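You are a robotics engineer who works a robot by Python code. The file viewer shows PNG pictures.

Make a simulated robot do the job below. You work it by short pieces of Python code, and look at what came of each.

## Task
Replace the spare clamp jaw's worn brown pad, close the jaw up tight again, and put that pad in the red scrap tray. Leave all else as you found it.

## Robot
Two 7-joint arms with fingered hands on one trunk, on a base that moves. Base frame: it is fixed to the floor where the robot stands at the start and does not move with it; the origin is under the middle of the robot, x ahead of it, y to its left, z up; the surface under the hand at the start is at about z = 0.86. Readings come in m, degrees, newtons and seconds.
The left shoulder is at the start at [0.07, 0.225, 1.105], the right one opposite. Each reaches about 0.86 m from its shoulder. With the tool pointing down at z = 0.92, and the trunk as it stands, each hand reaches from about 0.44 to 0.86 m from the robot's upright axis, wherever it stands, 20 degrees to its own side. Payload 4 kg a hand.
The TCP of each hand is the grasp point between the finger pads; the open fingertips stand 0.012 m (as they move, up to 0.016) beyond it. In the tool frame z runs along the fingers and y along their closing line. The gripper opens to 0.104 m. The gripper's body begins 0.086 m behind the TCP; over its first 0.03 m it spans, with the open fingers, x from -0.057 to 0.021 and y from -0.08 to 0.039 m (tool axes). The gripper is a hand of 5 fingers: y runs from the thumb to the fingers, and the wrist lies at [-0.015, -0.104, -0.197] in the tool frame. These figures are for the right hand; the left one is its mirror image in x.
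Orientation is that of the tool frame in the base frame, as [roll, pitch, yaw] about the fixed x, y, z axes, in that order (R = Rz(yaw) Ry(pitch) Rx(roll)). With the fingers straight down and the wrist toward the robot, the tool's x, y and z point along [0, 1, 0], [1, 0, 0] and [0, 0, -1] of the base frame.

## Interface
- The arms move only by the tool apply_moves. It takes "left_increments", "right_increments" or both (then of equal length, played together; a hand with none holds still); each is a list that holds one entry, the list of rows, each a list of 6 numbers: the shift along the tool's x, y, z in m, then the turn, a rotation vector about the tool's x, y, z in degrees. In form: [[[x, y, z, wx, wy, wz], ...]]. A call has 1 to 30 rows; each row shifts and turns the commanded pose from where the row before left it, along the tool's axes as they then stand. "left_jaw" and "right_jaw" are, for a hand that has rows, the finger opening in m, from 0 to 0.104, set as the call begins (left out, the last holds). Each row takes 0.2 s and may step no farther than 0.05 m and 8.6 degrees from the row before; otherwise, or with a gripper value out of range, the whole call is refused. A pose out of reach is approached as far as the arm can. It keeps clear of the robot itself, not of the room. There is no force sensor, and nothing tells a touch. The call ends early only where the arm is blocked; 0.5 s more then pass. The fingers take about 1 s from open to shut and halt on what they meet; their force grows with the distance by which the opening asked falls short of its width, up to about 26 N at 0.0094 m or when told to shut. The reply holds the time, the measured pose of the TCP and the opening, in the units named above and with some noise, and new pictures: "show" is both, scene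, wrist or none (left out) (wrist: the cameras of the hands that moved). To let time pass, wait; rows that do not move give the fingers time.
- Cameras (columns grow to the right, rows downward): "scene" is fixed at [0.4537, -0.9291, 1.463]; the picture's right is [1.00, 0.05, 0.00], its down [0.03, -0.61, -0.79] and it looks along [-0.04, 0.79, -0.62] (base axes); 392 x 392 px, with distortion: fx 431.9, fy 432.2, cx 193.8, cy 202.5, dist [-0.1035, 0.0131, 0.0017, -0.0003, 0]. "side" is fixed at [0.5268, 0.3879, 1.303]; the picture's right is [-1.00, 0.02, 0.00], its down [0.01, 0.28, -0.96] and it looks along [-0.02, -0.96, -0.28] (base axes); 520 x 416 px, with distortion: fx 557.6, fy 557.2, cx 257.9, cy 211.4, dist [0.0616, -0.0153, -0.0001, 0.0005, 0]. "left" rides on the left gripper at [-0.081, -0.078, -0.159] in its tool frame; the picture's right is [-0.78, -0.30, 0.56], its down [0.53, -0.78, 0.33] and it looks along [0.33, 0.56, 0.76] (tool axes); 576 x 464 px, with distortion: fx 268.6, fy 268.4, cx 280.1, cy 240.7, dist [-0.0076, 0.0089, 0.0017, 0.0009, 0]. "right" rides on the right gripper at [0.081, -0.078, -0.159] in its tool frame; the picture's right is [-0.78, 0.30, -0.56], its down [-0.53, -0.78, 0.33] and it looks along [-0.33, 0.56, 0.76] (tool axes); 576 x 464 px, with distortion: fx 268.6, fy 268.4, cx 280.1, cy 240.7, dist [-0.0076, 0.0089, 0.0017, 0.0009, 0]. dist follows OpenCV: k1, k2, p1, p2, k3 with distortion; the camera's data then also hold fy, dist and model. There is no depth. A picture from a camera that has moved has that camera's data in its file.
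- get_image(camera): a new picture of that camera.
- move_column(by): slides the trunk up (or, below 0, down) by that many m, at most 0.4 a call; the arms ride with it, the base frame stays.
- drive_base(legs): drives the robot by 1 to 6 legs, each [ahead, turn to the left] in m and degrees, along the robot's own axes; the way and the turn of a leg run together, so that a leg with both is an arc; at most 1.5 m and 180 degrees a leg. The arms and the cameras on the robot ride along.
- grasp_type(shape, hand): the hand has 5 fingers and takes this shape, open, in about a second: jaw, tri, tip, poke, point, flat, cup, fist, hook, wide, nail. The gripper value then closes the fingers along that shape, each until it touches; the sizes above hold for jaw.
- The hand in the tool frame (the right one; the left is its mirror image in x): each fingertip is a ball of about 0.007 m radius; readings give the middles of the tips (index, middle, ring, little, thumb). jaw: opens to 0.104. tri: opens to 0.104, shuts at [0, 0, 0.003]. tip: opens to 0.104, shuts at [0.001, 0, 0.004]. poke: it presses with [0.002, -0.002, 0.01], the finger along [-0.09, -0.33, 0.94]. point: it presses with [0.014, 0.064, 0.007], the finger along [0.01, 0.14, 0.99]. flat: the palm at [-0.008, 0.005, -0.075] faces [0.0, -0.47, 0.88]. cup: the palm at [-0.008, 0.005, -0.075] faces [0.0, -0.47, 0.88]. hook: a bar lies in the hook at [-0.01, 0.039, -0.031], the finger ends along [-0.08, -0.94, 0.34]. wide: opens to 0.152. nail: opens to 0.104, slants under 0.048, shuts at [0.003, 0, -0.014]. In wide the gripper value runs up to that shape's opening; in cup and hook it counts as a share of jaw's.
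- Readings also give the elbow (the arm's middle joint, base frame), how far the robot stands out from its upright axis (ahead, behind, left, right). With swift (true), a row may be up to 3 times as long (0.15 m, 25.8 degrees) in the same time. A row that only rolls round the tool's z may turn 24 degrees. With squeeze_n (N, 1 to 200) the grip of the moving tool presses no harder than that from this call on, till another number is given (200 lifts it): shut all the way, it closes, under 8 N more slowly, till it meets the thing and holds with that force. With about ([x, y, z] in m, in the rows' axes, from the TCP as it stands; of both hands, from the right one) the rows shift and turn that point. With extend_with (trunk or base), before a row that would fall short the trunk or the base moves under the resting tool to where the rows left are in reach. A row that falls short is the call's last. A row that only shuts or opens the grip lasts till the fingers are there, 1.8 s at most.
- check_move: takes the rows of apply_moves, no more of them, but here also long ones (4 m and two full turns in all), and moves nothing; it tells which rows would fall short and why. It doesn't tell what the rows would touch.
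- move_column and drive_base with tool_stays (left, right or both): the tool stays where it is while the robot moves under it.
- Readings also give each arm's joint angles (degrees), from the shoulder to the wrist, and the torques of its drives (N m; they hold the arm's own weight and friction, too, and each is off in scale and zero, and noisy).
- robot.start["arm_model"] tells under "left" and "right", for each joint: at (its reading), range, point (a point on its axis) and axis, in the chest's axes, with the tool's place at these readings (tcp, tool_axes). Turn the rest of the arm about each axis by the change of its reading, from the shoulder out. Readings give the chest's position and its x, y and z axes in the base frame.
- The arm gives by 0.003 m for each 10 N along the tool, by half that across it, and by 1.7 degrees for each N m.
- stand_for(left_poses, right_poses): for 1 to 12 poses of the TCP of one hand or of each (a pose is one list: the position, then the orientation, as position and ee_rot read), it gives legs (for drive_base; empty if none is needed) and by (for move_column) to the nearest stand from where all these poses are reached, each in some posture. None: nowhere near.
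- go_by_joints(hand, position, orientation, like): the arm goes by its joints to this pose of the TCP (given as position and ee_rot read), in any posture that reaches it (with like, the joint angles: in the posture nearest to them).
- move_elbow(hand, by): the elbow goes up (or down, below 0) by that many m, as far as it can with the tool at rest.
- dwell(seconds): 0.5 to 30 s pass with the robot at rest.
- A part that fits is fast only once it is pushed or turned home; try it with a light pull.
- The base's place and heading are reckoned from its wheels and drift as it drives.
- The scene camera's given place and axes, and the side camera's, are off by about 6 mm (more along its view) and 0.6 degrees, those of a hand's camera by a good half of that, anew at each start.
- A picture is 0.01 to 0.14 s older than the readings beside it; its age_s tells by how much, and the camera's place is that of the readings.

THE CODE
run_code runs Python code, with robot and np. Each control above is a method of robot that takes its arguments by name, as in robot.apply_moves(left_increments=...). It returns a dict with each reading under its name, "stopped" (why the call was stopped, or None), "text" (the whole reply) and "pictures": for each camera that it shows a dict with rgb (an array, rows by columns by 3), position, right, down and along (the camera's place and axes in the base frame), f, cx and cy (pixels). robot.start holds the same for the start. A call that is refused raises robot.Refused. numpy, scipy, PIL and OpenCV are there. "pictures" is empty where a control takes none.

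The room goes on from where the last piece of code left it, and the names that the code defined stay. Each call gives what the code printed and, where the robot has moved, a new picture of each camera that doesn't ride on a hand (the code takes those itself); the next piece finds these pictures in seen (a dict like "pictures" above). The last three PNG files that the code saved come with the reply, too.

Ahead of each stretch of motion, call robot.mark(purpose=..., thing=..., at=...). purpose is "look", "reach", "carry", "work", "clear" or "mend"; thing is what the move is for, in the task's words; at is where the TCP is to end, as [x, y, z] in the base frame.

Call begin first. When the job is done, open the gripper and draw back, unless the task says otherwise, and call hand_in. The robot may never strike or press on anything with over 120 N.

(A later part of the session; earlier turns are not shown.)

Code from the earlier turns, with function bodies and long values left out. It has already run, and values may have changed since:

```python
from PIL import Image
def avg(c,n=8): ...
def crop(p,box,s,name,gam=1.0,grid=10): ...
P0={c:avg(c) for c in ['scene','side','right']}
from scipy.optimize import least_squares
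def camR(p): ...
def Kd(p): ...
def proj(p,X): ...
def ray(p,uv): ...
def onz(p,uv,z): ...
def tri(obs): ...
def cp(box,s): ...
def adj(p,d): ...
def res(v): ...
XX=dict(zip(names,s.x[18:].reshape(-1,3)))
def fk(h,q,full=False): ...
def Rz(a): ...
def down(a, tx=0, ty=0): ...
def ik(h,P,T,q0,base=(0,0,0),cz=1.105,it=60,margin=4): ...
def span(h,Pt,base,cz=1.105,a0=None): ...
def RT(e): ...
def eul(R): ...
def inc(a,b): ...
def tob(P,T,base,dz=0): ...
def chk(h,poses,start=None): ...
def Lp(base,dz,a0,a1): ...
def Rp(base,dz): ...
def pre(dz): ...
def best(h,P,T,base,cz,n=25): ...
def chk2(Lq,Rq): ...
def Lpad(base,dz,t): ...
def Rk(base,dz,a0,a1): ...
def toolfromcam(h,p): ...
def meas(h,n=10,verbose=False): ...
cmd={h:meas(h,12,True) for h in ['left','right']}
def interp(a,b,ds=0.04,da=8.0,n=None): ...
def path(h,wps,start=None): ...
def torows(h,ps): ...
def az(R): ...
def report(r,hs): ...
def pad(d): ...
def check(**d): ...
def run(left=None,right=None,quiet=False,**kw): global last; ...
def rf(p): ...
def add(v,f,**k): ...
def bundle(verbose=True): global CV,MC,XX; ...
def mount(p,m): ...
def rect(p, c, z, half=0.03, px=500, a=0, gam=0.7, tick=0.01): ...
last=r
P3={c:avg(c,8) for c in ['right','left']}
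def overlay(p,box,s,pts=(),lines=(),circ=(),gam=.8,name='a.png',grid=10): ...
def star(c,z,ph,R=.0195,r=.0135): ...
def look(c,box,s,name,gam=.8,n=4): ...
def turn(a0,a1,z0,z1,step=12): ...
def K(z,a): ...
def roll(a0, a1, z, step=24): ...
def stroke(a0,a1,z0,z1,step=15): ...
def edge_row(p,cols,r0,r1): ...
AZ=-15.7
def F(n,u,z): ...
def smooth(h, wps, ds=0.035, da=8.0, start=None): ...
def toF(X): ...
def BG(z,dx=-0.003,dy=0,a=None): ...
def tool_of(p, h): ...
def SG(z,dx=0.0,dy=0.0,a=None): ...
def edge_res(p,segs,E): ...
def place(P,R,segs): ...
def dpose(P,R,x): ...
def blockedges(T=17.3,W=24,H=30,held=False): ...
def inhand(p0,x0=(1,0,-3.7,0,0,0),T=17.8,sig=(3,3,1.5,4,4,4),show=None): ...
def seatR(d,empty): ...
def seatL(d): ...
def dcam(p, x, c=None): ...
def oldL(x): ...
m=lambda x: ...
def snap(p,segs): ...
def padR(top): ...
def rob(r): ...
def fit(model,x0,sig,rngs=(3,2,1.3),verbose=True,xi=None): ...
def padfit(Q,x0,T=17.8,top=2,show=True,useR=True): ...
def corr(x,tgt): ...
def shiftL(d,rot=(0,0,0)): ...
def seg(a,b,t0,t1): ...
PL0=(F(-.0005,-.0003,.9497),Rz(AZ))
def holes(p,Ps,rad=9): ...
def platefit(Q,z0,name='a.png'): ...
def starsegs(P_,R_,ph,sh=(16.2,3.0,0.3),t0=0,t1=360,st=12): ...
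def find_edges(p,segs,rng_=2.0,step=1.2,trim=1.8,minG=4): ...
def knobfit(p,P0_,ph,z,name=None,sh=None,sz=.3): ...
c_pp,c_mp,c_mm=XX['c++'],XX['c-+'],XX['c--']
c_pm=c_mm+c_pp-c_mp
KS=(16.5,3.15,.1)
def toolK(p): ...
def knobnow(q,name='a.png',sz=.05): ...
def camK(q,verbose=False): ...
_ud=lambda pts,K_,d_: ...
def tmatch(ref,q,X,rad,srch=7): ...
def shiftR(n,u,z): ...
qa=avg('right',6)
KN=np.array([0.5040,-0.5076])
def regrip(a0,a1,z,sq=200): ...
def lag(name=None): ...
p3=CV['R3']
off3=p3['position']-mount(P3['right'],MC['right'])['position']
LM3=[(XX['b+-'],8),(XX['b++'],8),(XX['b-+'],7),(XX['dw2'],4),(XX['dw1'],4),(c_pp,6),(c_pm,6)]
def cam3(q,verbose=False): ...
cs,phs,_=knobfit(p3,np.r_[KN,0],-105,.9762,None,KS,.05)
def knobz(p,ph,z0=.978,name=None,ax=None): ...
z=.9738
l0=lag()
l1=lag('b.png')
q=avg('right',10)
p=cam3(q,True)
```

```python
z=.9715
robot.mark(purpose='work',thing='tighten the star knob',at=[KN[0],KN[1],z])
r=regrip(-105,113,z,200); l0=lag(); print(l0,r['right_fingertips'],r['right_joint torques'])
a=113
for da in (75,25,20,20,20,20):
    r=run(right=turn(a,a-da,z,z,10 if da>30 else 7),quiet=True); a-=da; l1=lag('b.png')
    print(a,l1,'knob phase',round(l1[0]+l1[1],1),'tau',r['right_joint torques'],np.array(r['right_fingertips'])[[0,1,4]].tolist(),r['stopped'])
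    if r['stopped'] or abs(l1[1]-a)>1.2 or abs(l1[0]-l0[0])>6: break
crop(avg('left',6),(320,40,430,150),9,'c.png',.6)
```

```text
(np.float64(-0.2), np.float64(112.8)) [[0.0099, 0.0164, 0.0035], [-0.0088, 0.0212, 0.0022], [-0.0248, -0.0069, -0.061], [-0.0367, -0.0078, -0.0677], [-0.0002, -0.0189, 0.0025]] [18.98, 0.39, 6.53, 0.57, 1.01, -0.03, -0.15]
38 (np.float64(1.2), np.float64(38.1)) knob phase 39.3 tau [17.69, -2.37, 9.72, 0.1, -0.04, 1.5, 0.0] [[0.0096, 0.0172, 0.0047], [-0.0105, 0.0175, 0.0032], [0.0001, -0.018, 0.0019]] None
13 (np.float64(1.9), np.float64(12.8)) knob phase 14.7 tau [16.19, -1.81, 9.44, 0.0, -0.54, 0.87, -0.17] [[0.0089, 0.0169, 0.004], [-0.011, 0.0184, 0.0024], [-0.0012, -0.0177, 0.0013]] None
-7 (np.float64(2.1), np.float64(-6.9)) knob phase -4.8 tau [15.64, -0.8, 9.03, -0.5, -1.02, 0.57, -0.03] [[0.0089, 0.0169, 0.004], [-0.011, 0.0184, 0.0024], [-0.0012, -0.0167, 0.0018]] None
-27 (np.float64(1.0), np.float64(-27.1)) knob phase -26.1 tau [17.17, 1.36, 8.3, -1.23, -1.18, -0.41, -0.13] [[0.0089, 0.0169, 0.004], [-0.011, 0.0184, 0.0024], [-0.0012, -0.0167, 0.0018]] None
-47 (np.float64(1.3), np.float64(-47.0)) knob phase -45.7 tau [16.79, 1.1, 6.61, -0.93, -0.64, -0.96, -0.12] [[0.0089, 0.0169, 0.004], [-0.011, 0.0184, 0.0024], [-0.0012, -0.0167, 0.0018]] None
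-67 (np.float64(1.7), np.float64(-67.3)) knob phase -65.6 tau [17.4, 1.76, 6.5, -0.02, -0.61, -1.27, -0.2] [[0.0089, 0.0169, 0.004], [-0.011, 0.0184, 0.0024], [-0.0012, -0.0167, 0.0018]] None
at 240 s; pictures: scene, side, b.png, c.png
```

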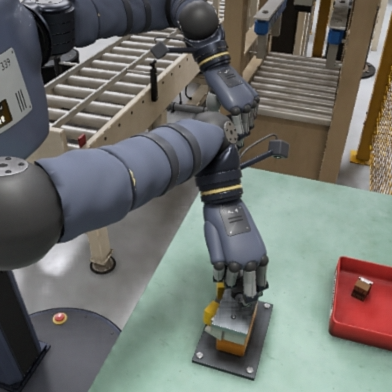

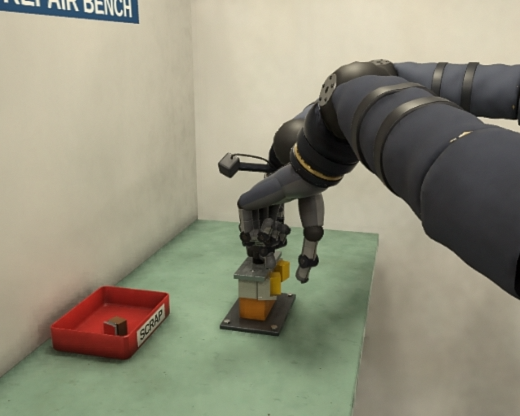

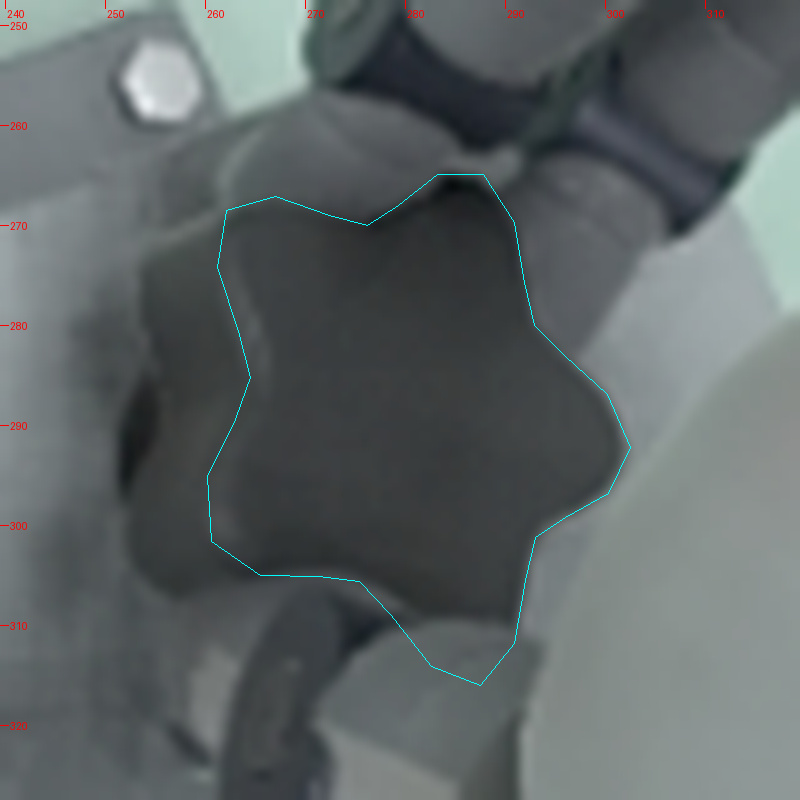

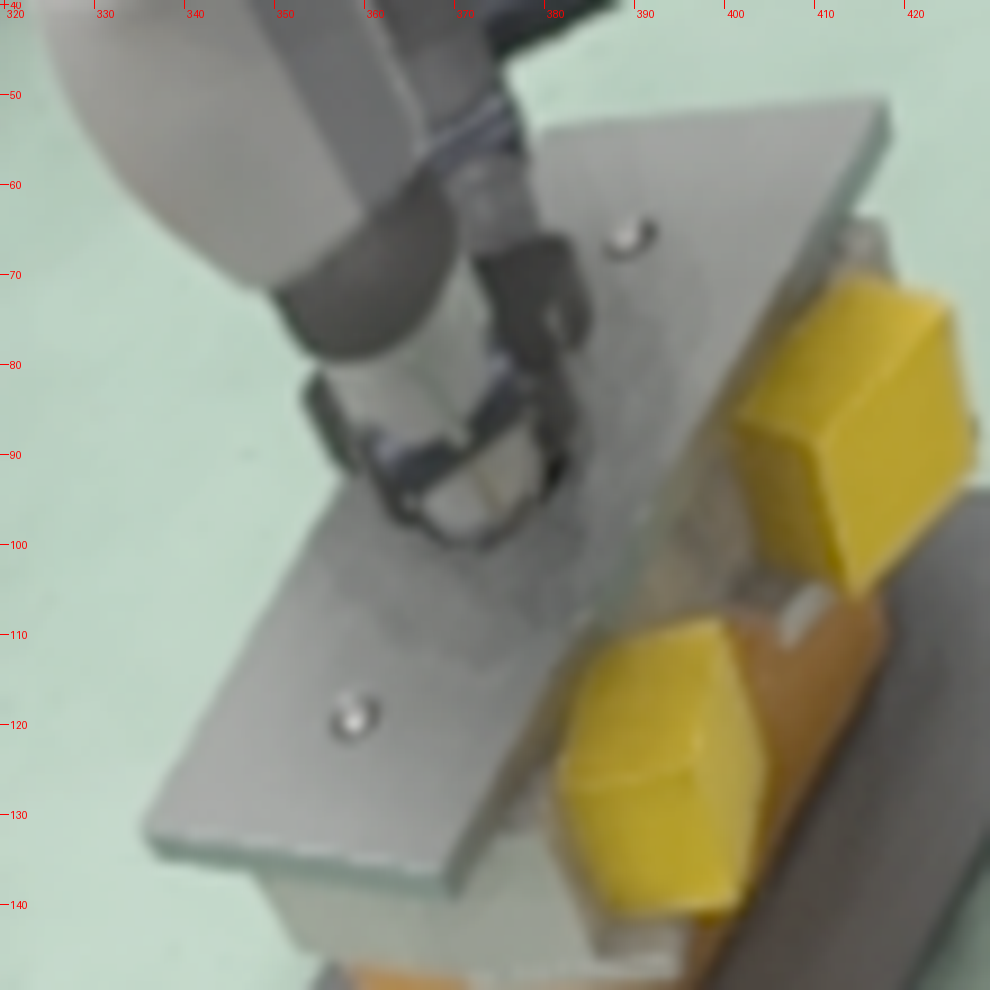

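```python
for da in (19,19):
    r=run(right=turn(a,a-da,z,z,7),quiet=True); a-=da; l1=lag('b.png')
    print(a,l1,'knob phase',round(l1[0]+l1[1],1),'tau',r['right_joint torques'],np.array(r['right_fingertips'])[[0,1,4]].tolist(),r['stopped'])
    if r['stopped'] or abs(l1[1]-a)>1.2 or abs(l1[0]-l0[0])>6: break
if a<-100:
    q=avg('right',10); p=cam3(q,True); print('now',knobz(p,l1[0]+l1[1],.9762,'a.png'),toolK(p)[0],cmd['right'][0])
crop(avg('left',6),(320,40,430,150),9,'c.png',.6)
```

```text
-86 (np.float64(5.2), np.float64(-86.1)) knob phase -80.9 tau [17.4, 0.62, 6.09, -0.36, 0.16, -1.34, -0.21] [[0.0087, 0.0157, 0.0035], [-0.0095, 0.0181, 0.0031], [-0.0031, -0.0178, 0.0026]] None
-105 (np.float64(11.8), np.float64(-104.7)) knob phase -92.9 tau [18.31, 1.03, 6.26, -0.73, 0.7, -1.76, -0.19] [[0.0096, 0.0149, 0.0027], [-0.0092, 0.0191, 0.0025], [-0.0036, -0.0166, 0.0021]] None
res [0.02 0.1  0.09 2.55 0.09 0.05 0.06] ncc [0.99 0.99 0.97 0.49 0.94 0.99 0.99] [ 0.57  0.74 -0.9   0.01  0.03 -0.1 ]
now (np.float64(975.82), np.float64(-92.9)) [ 0.5069 -0.5048  0.9733] [ 0.5041 -0.5071  0.9715]
at 242 s; pictures: scene, side, b.png, a.png, c.png
```

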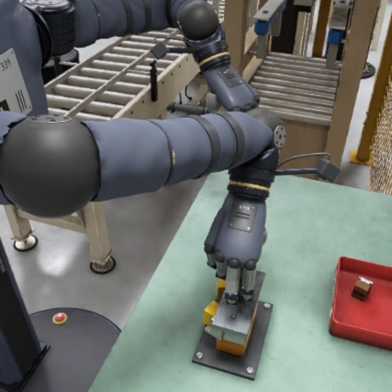

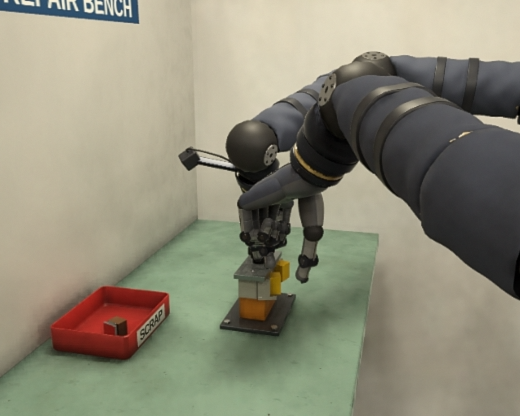

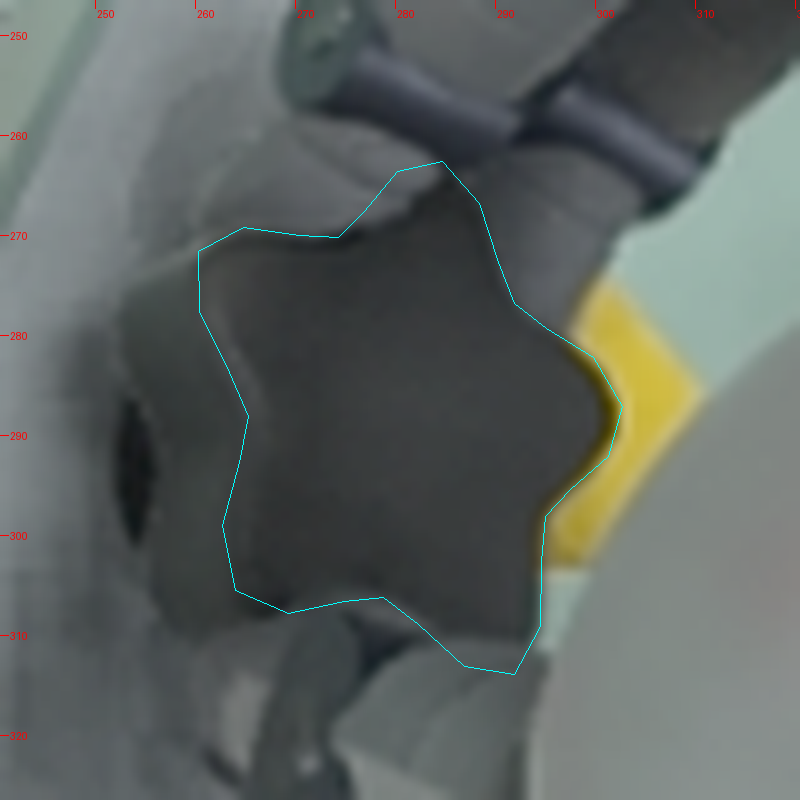

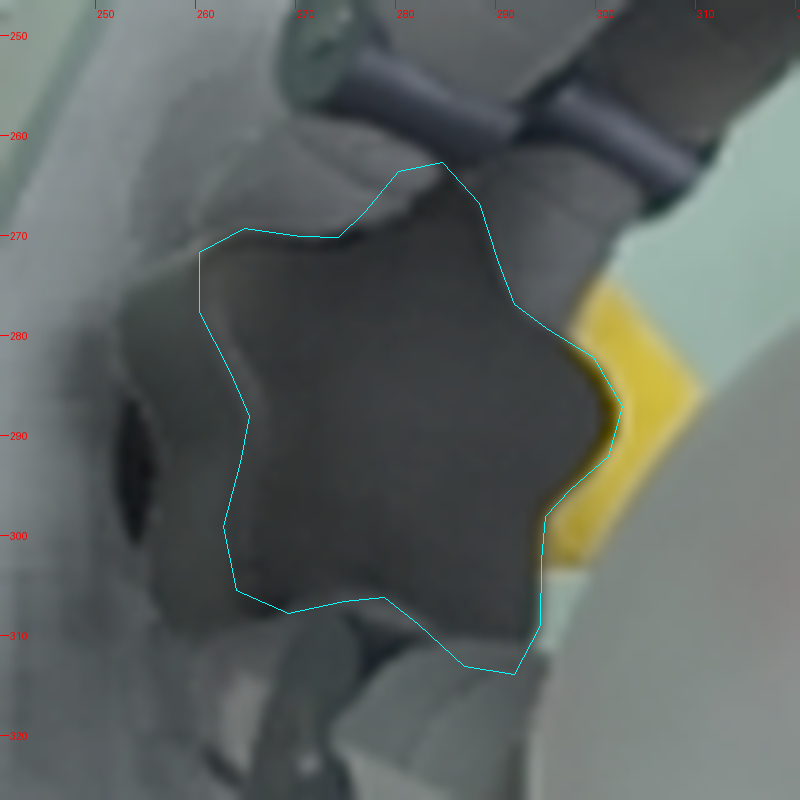

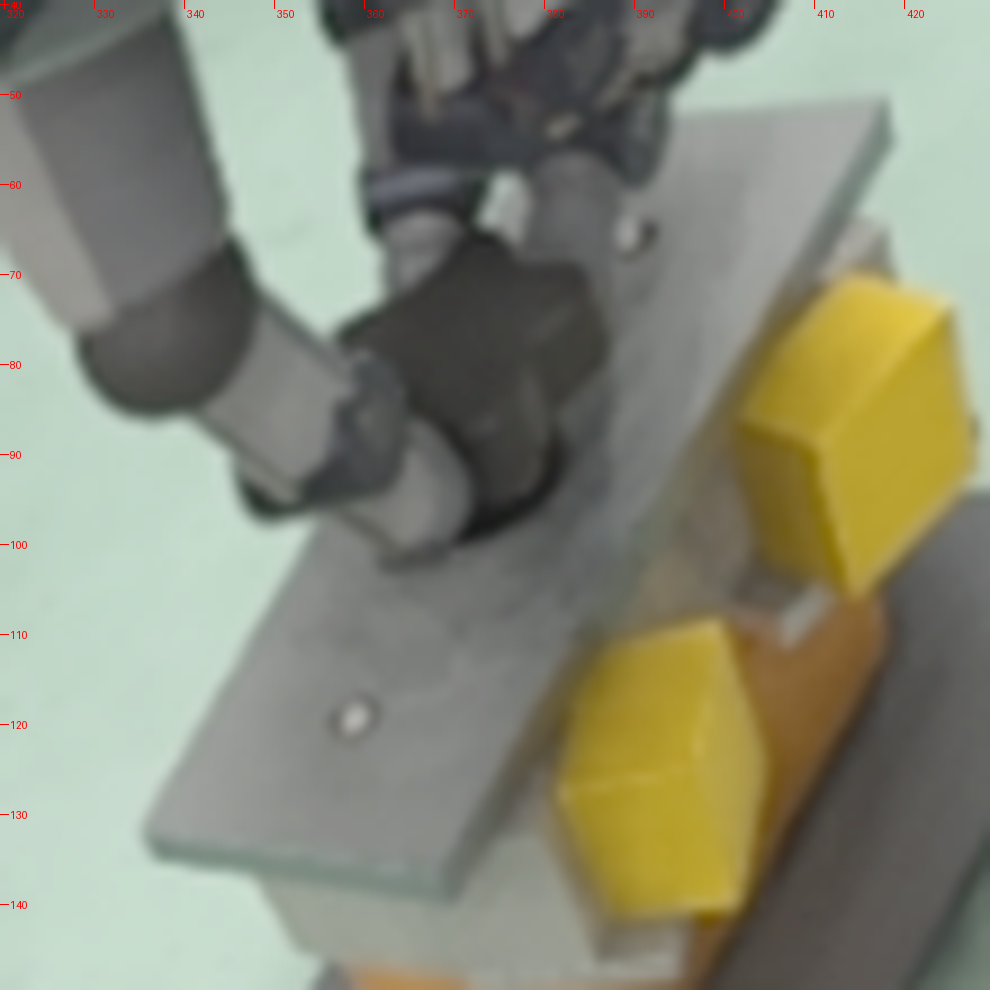

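```python
def lag2(l_,name=None):
    q=avg('right',6); p=mount(q,MC['right']); tp,tR=tool_of(q,'right')
    c0=tp+tR@[-.002,.002,-.0027]
    c,ph,_=knobfit(p,c0,az(tR)+l_,c0[2],name,KS,.05); return round(ph-az(tR),1),round(az(tR),1)
check(right=turn(a,-135,z,z,7))
ph=l1[0]+l1[1]
for i in range(3):
    ps=turn(a,a-8,z,z,4)
    if not check(right=ps): break
    r=run(right=ps,quiet=True); a-=8; l1=lag2(l1[0]+4,'b.png'); ph2=l1[0]+l1[1]
    print(a,l1,'knob phase',round(ph2,1),'tau',r['right_joint torques'],np.array(r['right_fingertips'])[[0,1,4]].tolist(),r['stopped'],r['right_joint angles'])
    if r['stopped'] or ph-ph2<1.5: break
    ph=ph2
crop(avg('left',6),(320,40,430,150),9,'c.png',.6)
```

```text
check: every row is in reach
check: every row is in reach
-113 (np.float64(8.1), np.float64(-112.5)) knob phase -104.4 tau [17.74, -0.04, 5.64, -0.23, 1.08, -1.79, -0.02] [[0.008, 0.0154, 0.004], [-0.0088, 0.0191, 0.0033], [-0.0036, -0.0166, 0.0021]] None [95.1, 6.1, -108.5, 69.9, 87.3, -109.4, 158.2]
check: every row is in reach
-121 (np.float64(-1.5), np.float64(-120.6)) knob phase -122.1 tau [18.15, -0.14, 5.2, -1.69, 0.31, -1.22, 0.03] [[0.0067, 0.016, 0.0045], [-0.0089, 0.0169, 0.0041], [0.0009, -0.0171, 0.0025]] None [96.7, 4.2, -112.1, 65.5, 94.8, -108.7, 162.7]
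check: every row is in reach
-129 (np.float64(5.6), np.float64(-128.5)) knob phase -122.9 tau [18.37, 0.97, 5.46, -1.61, 0.39, -1.3, 0.01] [[0.0081, 0.0154, 0.0034], [-0.0078, 0.0175, 0.0042], [-0.0017, -0.0166, 0.0018]] None [97.4, 2.4, -115.1, 60.8, 100.9, -108.5, 167.0]
at 244 s; pictures: scene, side, b.png, c.png
```

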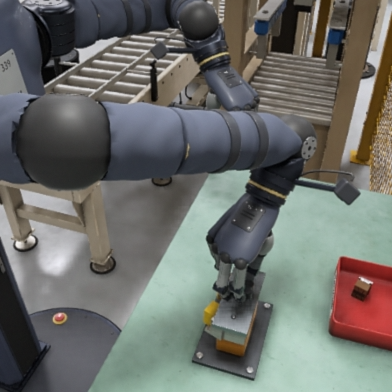

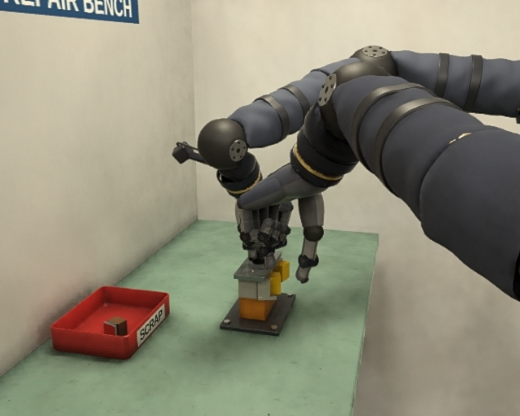

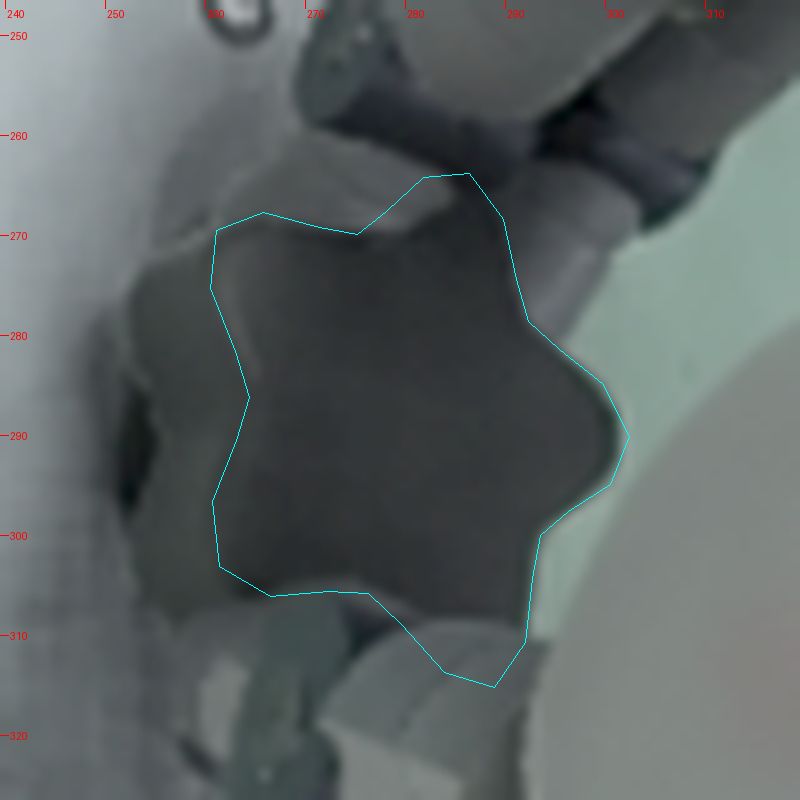

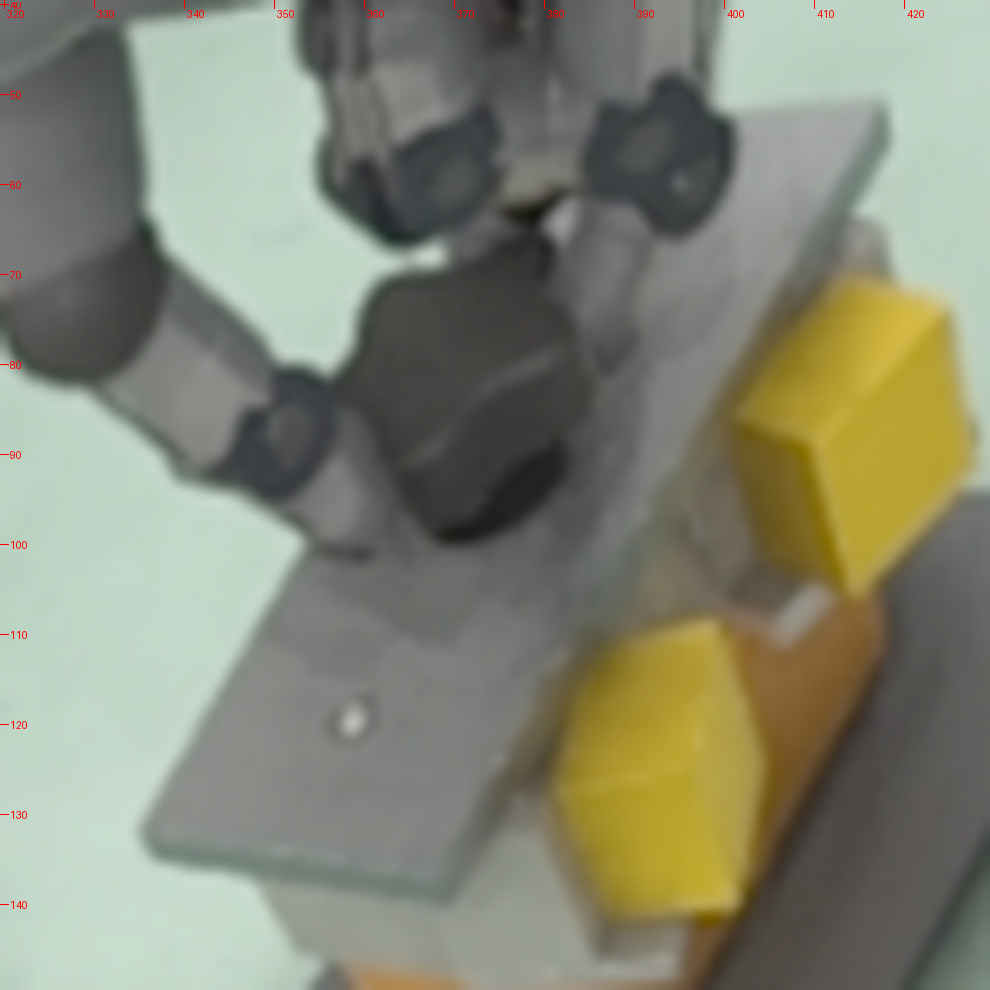

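```python
ph=l1[0]+l1[1]
far=check(right=turn(a,-145,z,z,4))
if far:
  for i in range(2):
    r=run(right=turn(a,a-8,z,z,4),quiet=True); a-=8; l1=lag2(l1[0]+6,'b.png'); ph2=l1[0]+l1[1]
    print(a,l1,'knob phase',round(ph2,1),'tau',r['right_joint torques'],np.array(r['right_fingertips'])[[0,1,4]].tolist(),r['stopped'],r['right_joint angles'])
    if r['stopped']: break
  crop(avg('left',6),(320,40,430,150),9,'c.png',.6)
```

```text
check: every row is in reach
-137 (np.float64(4.3), np.float64(-136.5)) knob phase -132.2 tau [17.5, -0.74, 5.65, -0.01, 1.78, -1.55, -0.03] [[0.0063, 0.015, 0.0047], [-0.0105, 0.0181, 0.0038], [-0.003, -0.0171, 0.0023]] None [96.1, 1.5, -114.1, 56.1, 103.3, -110.5, 171.8]
-145 (np.float64(10.1), np.float64(-144.8)) knob phase -134.7 tau [18.94, 0.82, 3.64, -3.5, -0.32, -1.19, 0.02] [[0.0152, 0.0118, 0.0042], [-0.0071, 0.0167, 0.0039], [0.0008, -0.0161, 0.003]] None [102.4, -4.0, -132.4, 51.8, 124.5, -103.4, 172.6]
at 246 s; pictures: scene, side, b.png, c.png
```

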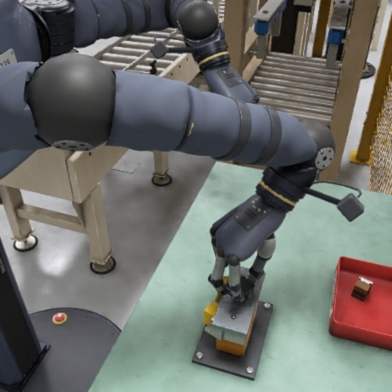

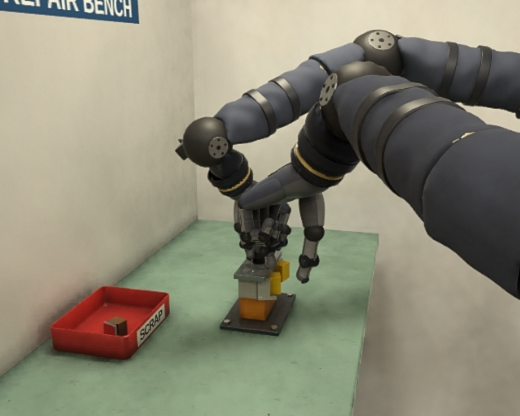

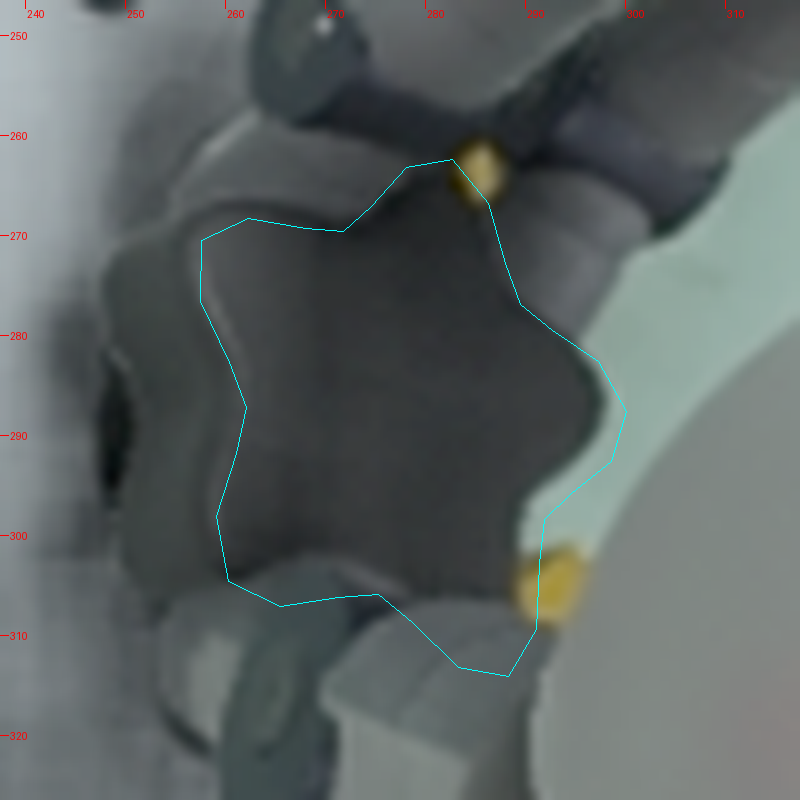

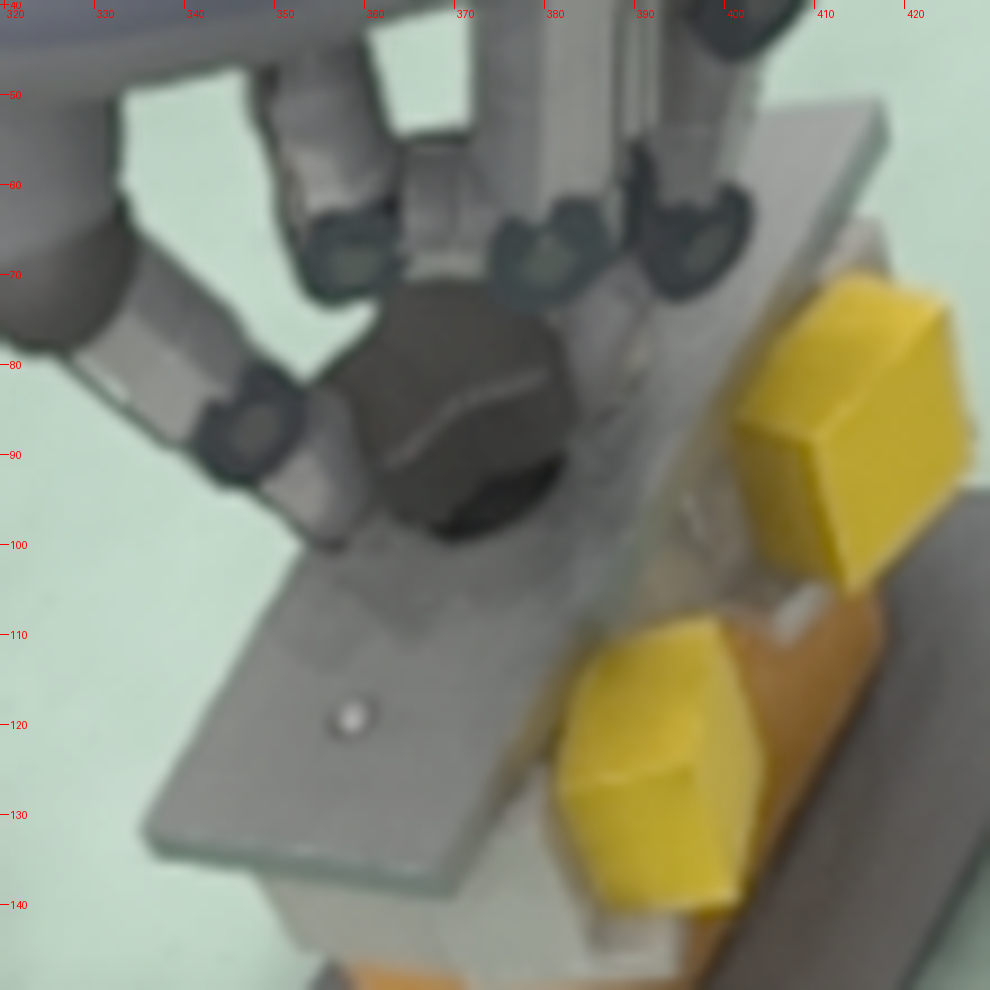

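```python
run(right=[cmd['right']],right_jaw=0.058,quiet=True)
q=avg('right',8); p=mount(q,MC['right']); c,ph,_=knobfit(p,cs,-133,.9758,'a.png',KS,.05); print('free phase',ph,toF(c)*1e3)
a1=round(ph+144)
ps=[(np.array([KN[0],KN[1],z]),down(a))]+roll(a,a1,z,18)+[K(z,a1)]
if check(right=ps):
    run(right=ps,quiet=True); a=a1
    r=run(right=[cmd['right']],right_jaw=0.0,squeeze_n=200); l0=lag2(0,'b.png'); print(l0,r['right_fingertips'])
```

```text
free phase -135.6713559644122 [ -0.1997   0.9738 975.7983]
check: every row is in reach
right t 252.8 pos [ 0.5027 -0.5072  0.9768] az 7.9 err mm [-0.8  0.5  5.3] deg [ 0.  -0.1  0.1] w 0.0227 
   q [110.1, 33.8, -125.4, 107.5, 61.1, -40.8, 67.9] tau [16.4, -1.12, 7.9, -1.18, -0.36, 0.5, -0.18] elbow [0.2099, -0.7407, 1.3101]
(np.float64(0.4), np.float64(7.9)) [[0.0103, 0.017, 0.0043], [-0.0088, 0.0208, 0.0031], [-0.0247, -0.0072, -0.061], [-0.0356, -0.0091, -0.0663], [-0.0001, -0.0175, 0.0021]]
at 253 s; pictures: scene, side, a.png, b.png
```

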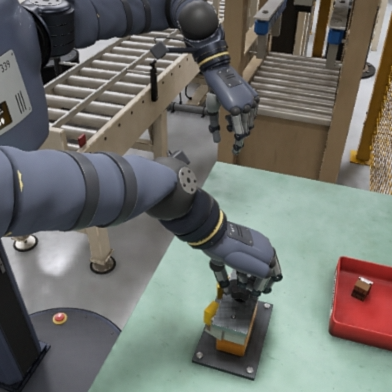

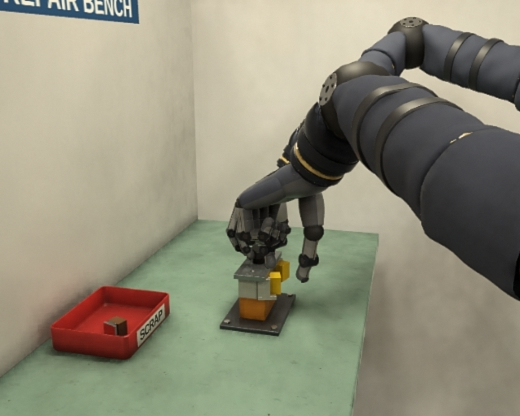

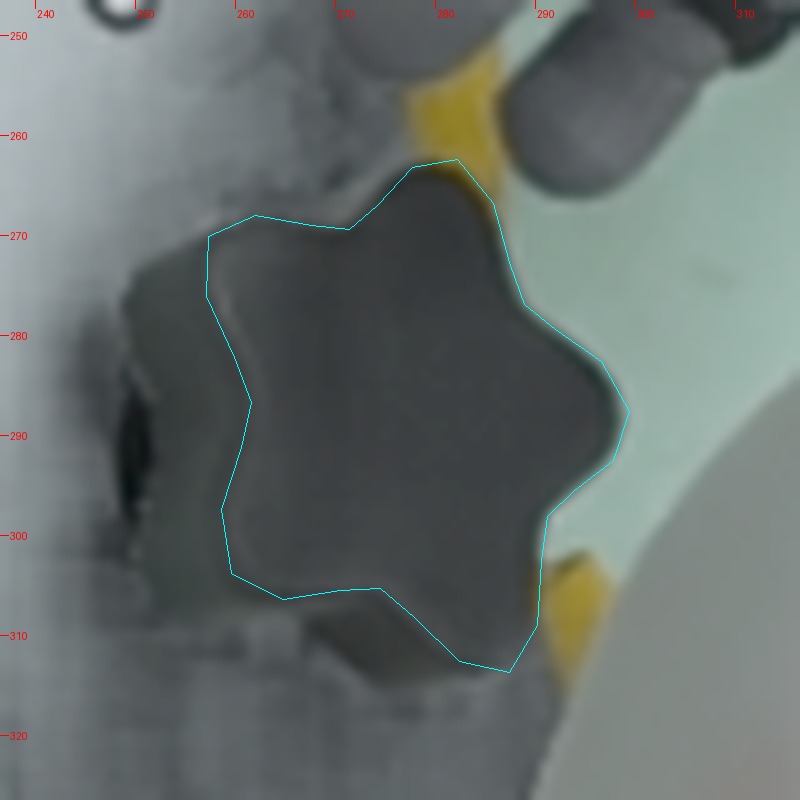

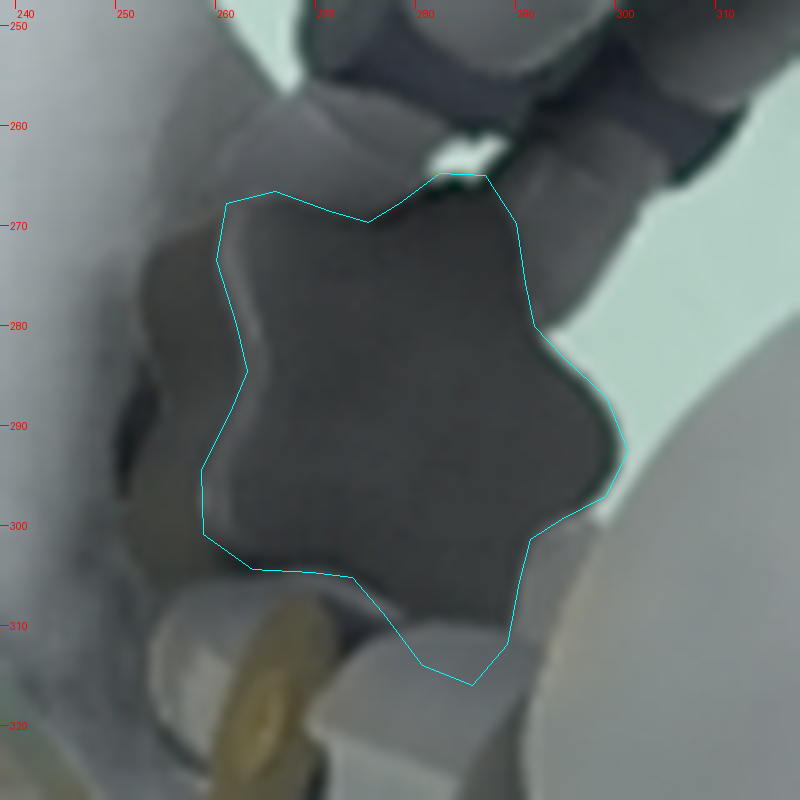

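```python
l1=l0; ph=l0[0]+l0[1]
for i in range(4):
    r=run(right=turn(a,a-10,z,z,5),quiet=True); a-=10; l1=lag2(l1[0]+5,'b.png'); ph2=l1[0]+l1[1]
    print(a,l1,'knob phase',round(ph2,1),'tau',r['right_joint torques'],np.array(r['right_fingertips'])[[0,1,4]].tolist(),r['stopped'])
    if r['stopped'] or (l1[0]>16 and ph-ph2<2.5) or l1[0]>22: break
    ph=ph2
crop(avg('left',6),(320,40,430,150),9,'c.png',.6)
```

```text
-2 (np.float64(9.5), np.float64(-1.8)) knob phase 7.7 tau [15.95, -0.39, 7.33, -2.25, -0.93, -0.14, -0.16] [[0.0102, 0.016, 0.0041], [-0.0099, 0.0192, 0.0026], [-0.0046, -0.0175, 0.0025]] None
-12 (np.float64(18.6), np.float64(-11.1)) knob phase 7.5 tau [16.69, 0.7, 6.99, -3.38, -1.11, -1.01, 0.12] [[0.01, 0.0135, 0.0054], [-0.0099, 0.0192, 0.0026], [-0.0066, -0.0165, 0.0027]] None
at 255 s; pictures: scene, side, b.png, c.png
```

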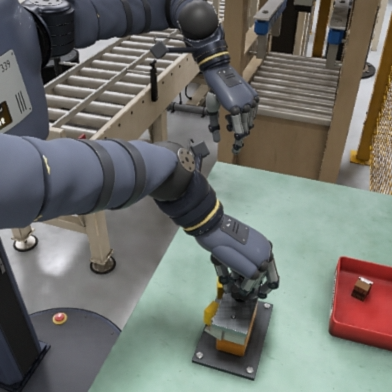

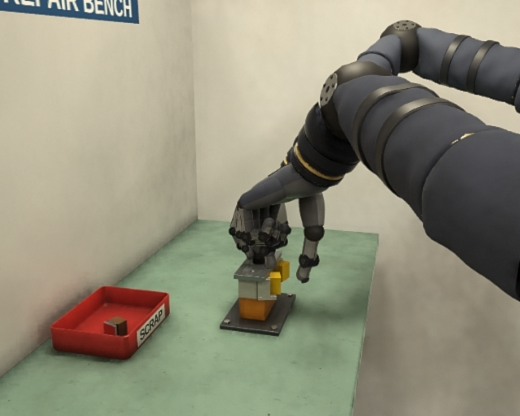

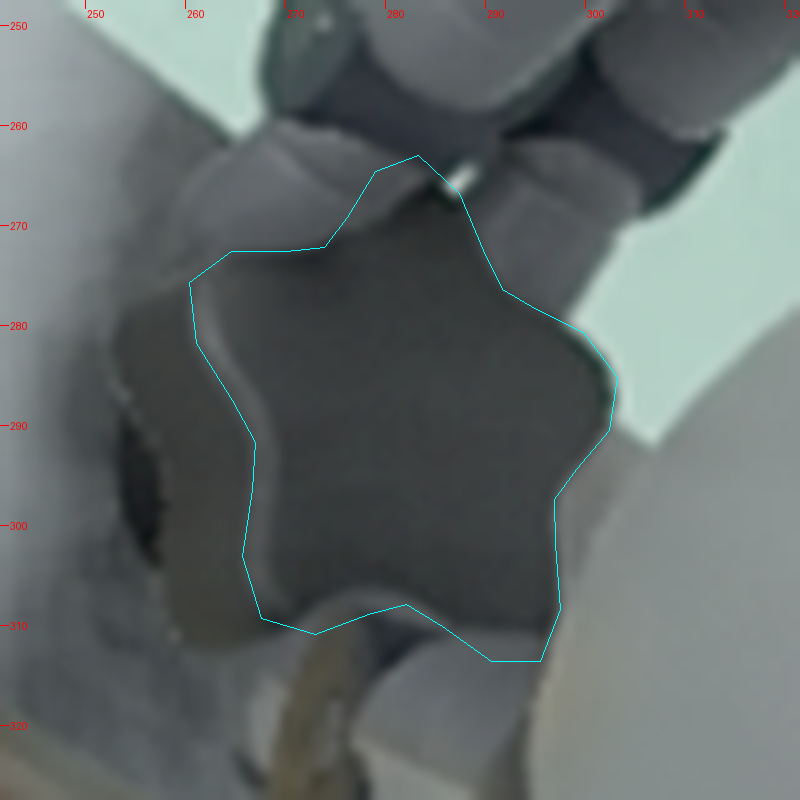

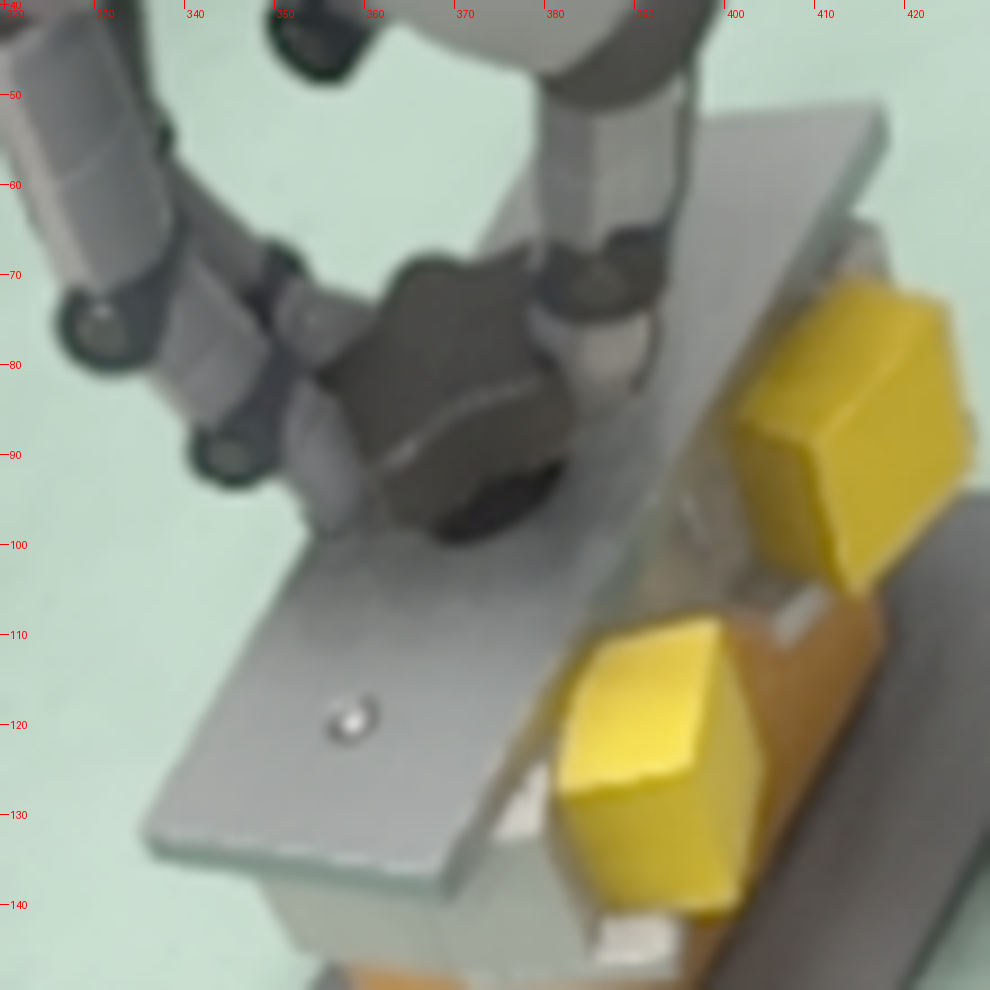

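```python
END=(F(-0.09,-0.10,1.08),down(AZ))
robot.mark(purpose='clear',thing='the spare clamp jaw',at=list(END[0]))
run(right=[cmd['right']],right_jaw=0.062,quiet=True)
ps=smooth('right',[(cmd['right'][0]+[0,0,.04],cmd['right'][1]),END])
if check(right=ps):
    r=run(right=ps,left=[cmd['left']],right_jaw=0.104,left_jaw=0.104)
PE={c:avg(c,10) for c in ['right','left','scene','side']}
uv=proj(PE['right'],F(-.01,0,.93))[0].astype(int); crop(PE['right'],(uv[0]-70,uv[1]-70,uv[0]+70,uv[1]+70),7,'a.png',.8)
Image.fromarray(np.hstack([np.array(crop(q,(185,255,280,385),6,None,.9)) for q in (P0['scene'],PE['scene'])])).save('b.png')
Image.fromarray(np.hstack([PE['left']['rgb'],PE['right']['rgb']])).save('c.png')
```

```text
check: every row is in reach
left t 258.2 pos [ 0.4795 -0.2305  1.0578] az -48.3 err mm [ 0.9 -1.1 -2.2] deg [0.1 0.3 0.3] w 0.0971 
   q [82.3, 61.7, -74.9, 128.0, 71.3, -68.0, 35.5] tau [11.8, 0.51, 5.92, -1.48, -0.42, 0.65, 0.0] elbow [0.3566, 0.1565, 1.2073]
right t 258.2 pos [ 0.3892 -0.5783  1.085 ] az -15.7 err mm [-1.6  0.4  5. ] deg [-0.3  0.1  0. ] w 0.0967 
   q [127.7, 54.4, -121.0, 131.2, 68.7, -67.4, 81.5] tau [10.65, -4.47, 6.45, -1.67, -0.56, 0.07, -0.2] elbow [0.0861, -0.7981, 1.3455]
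at 264 s; pictures: scene, side, a.png, b.png, c.png
```

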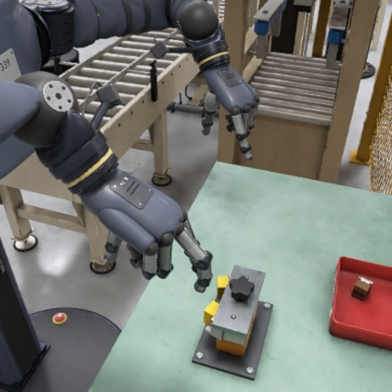

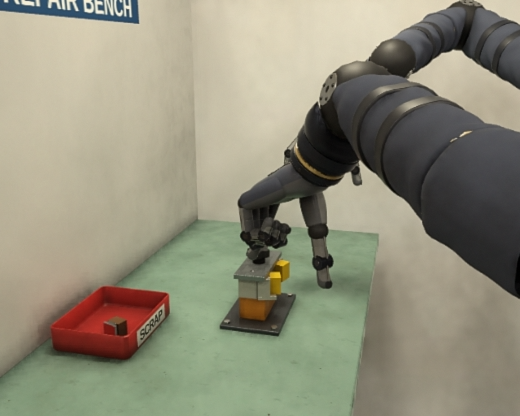

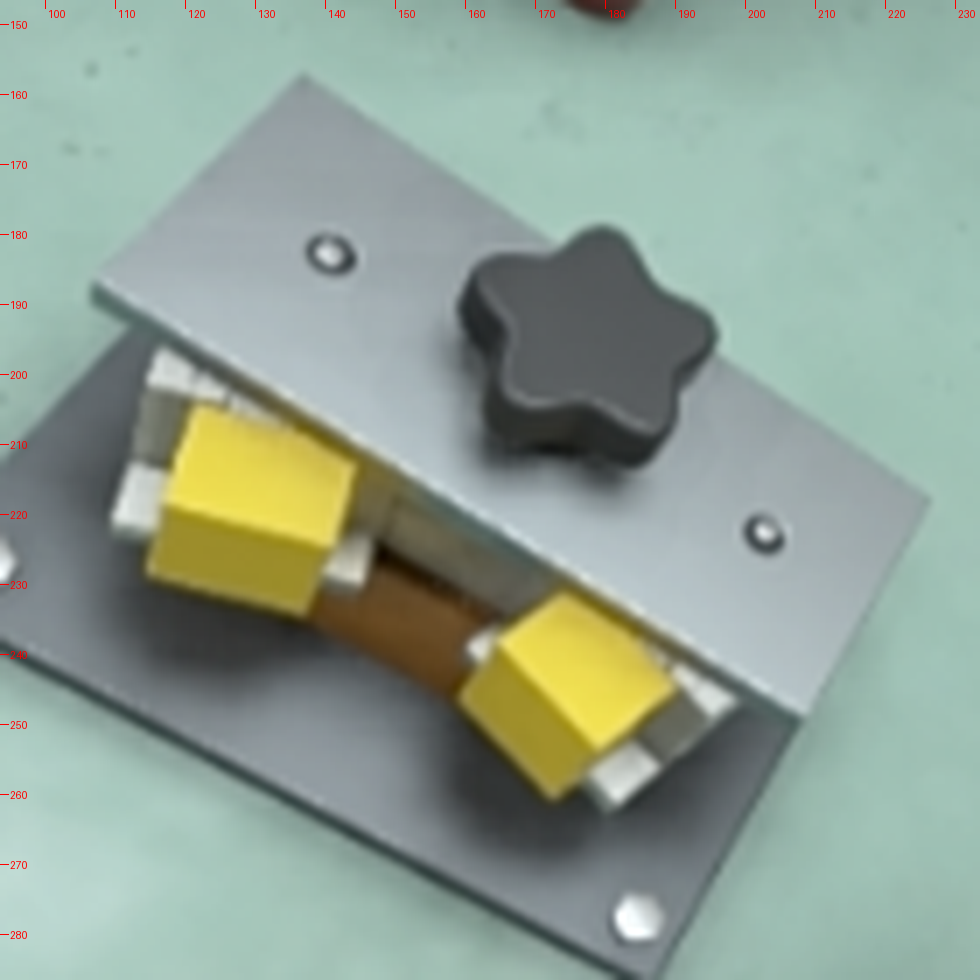

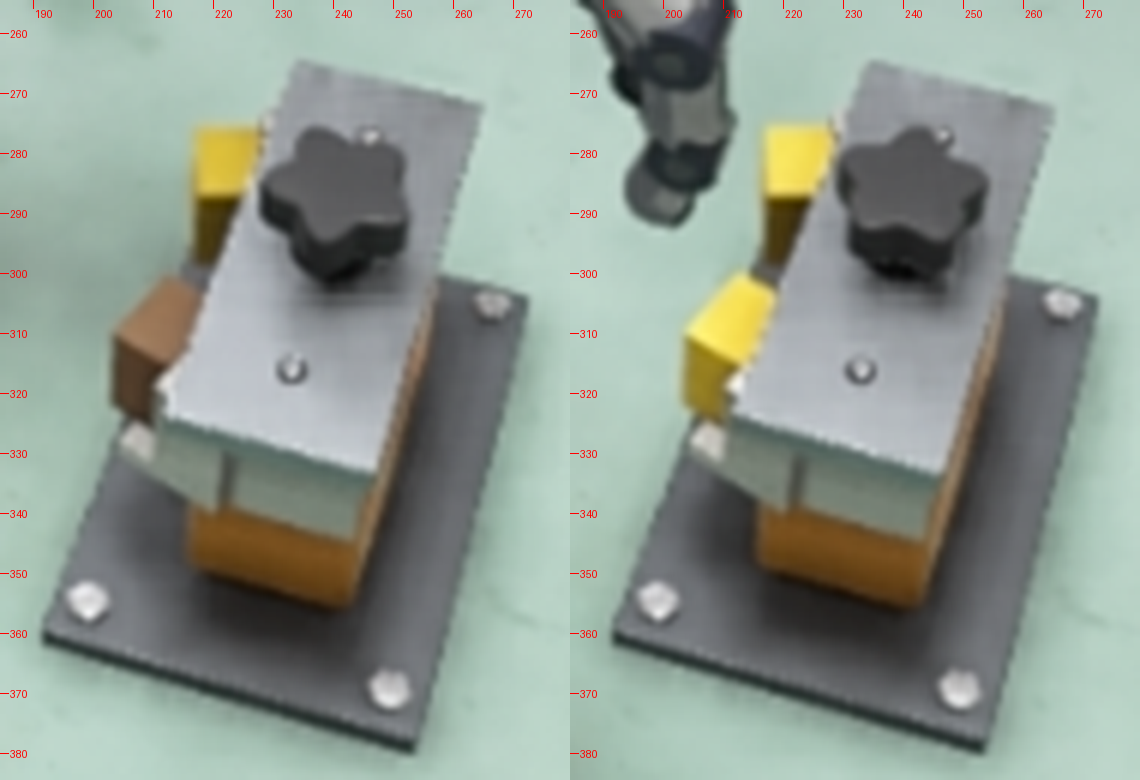

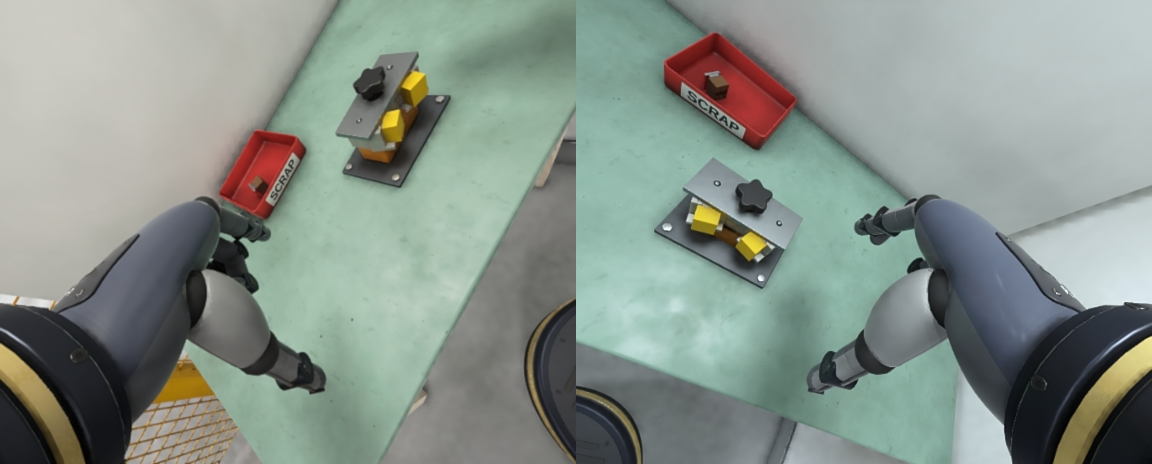

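Request:
hand_in()

```text
Handed in.
```

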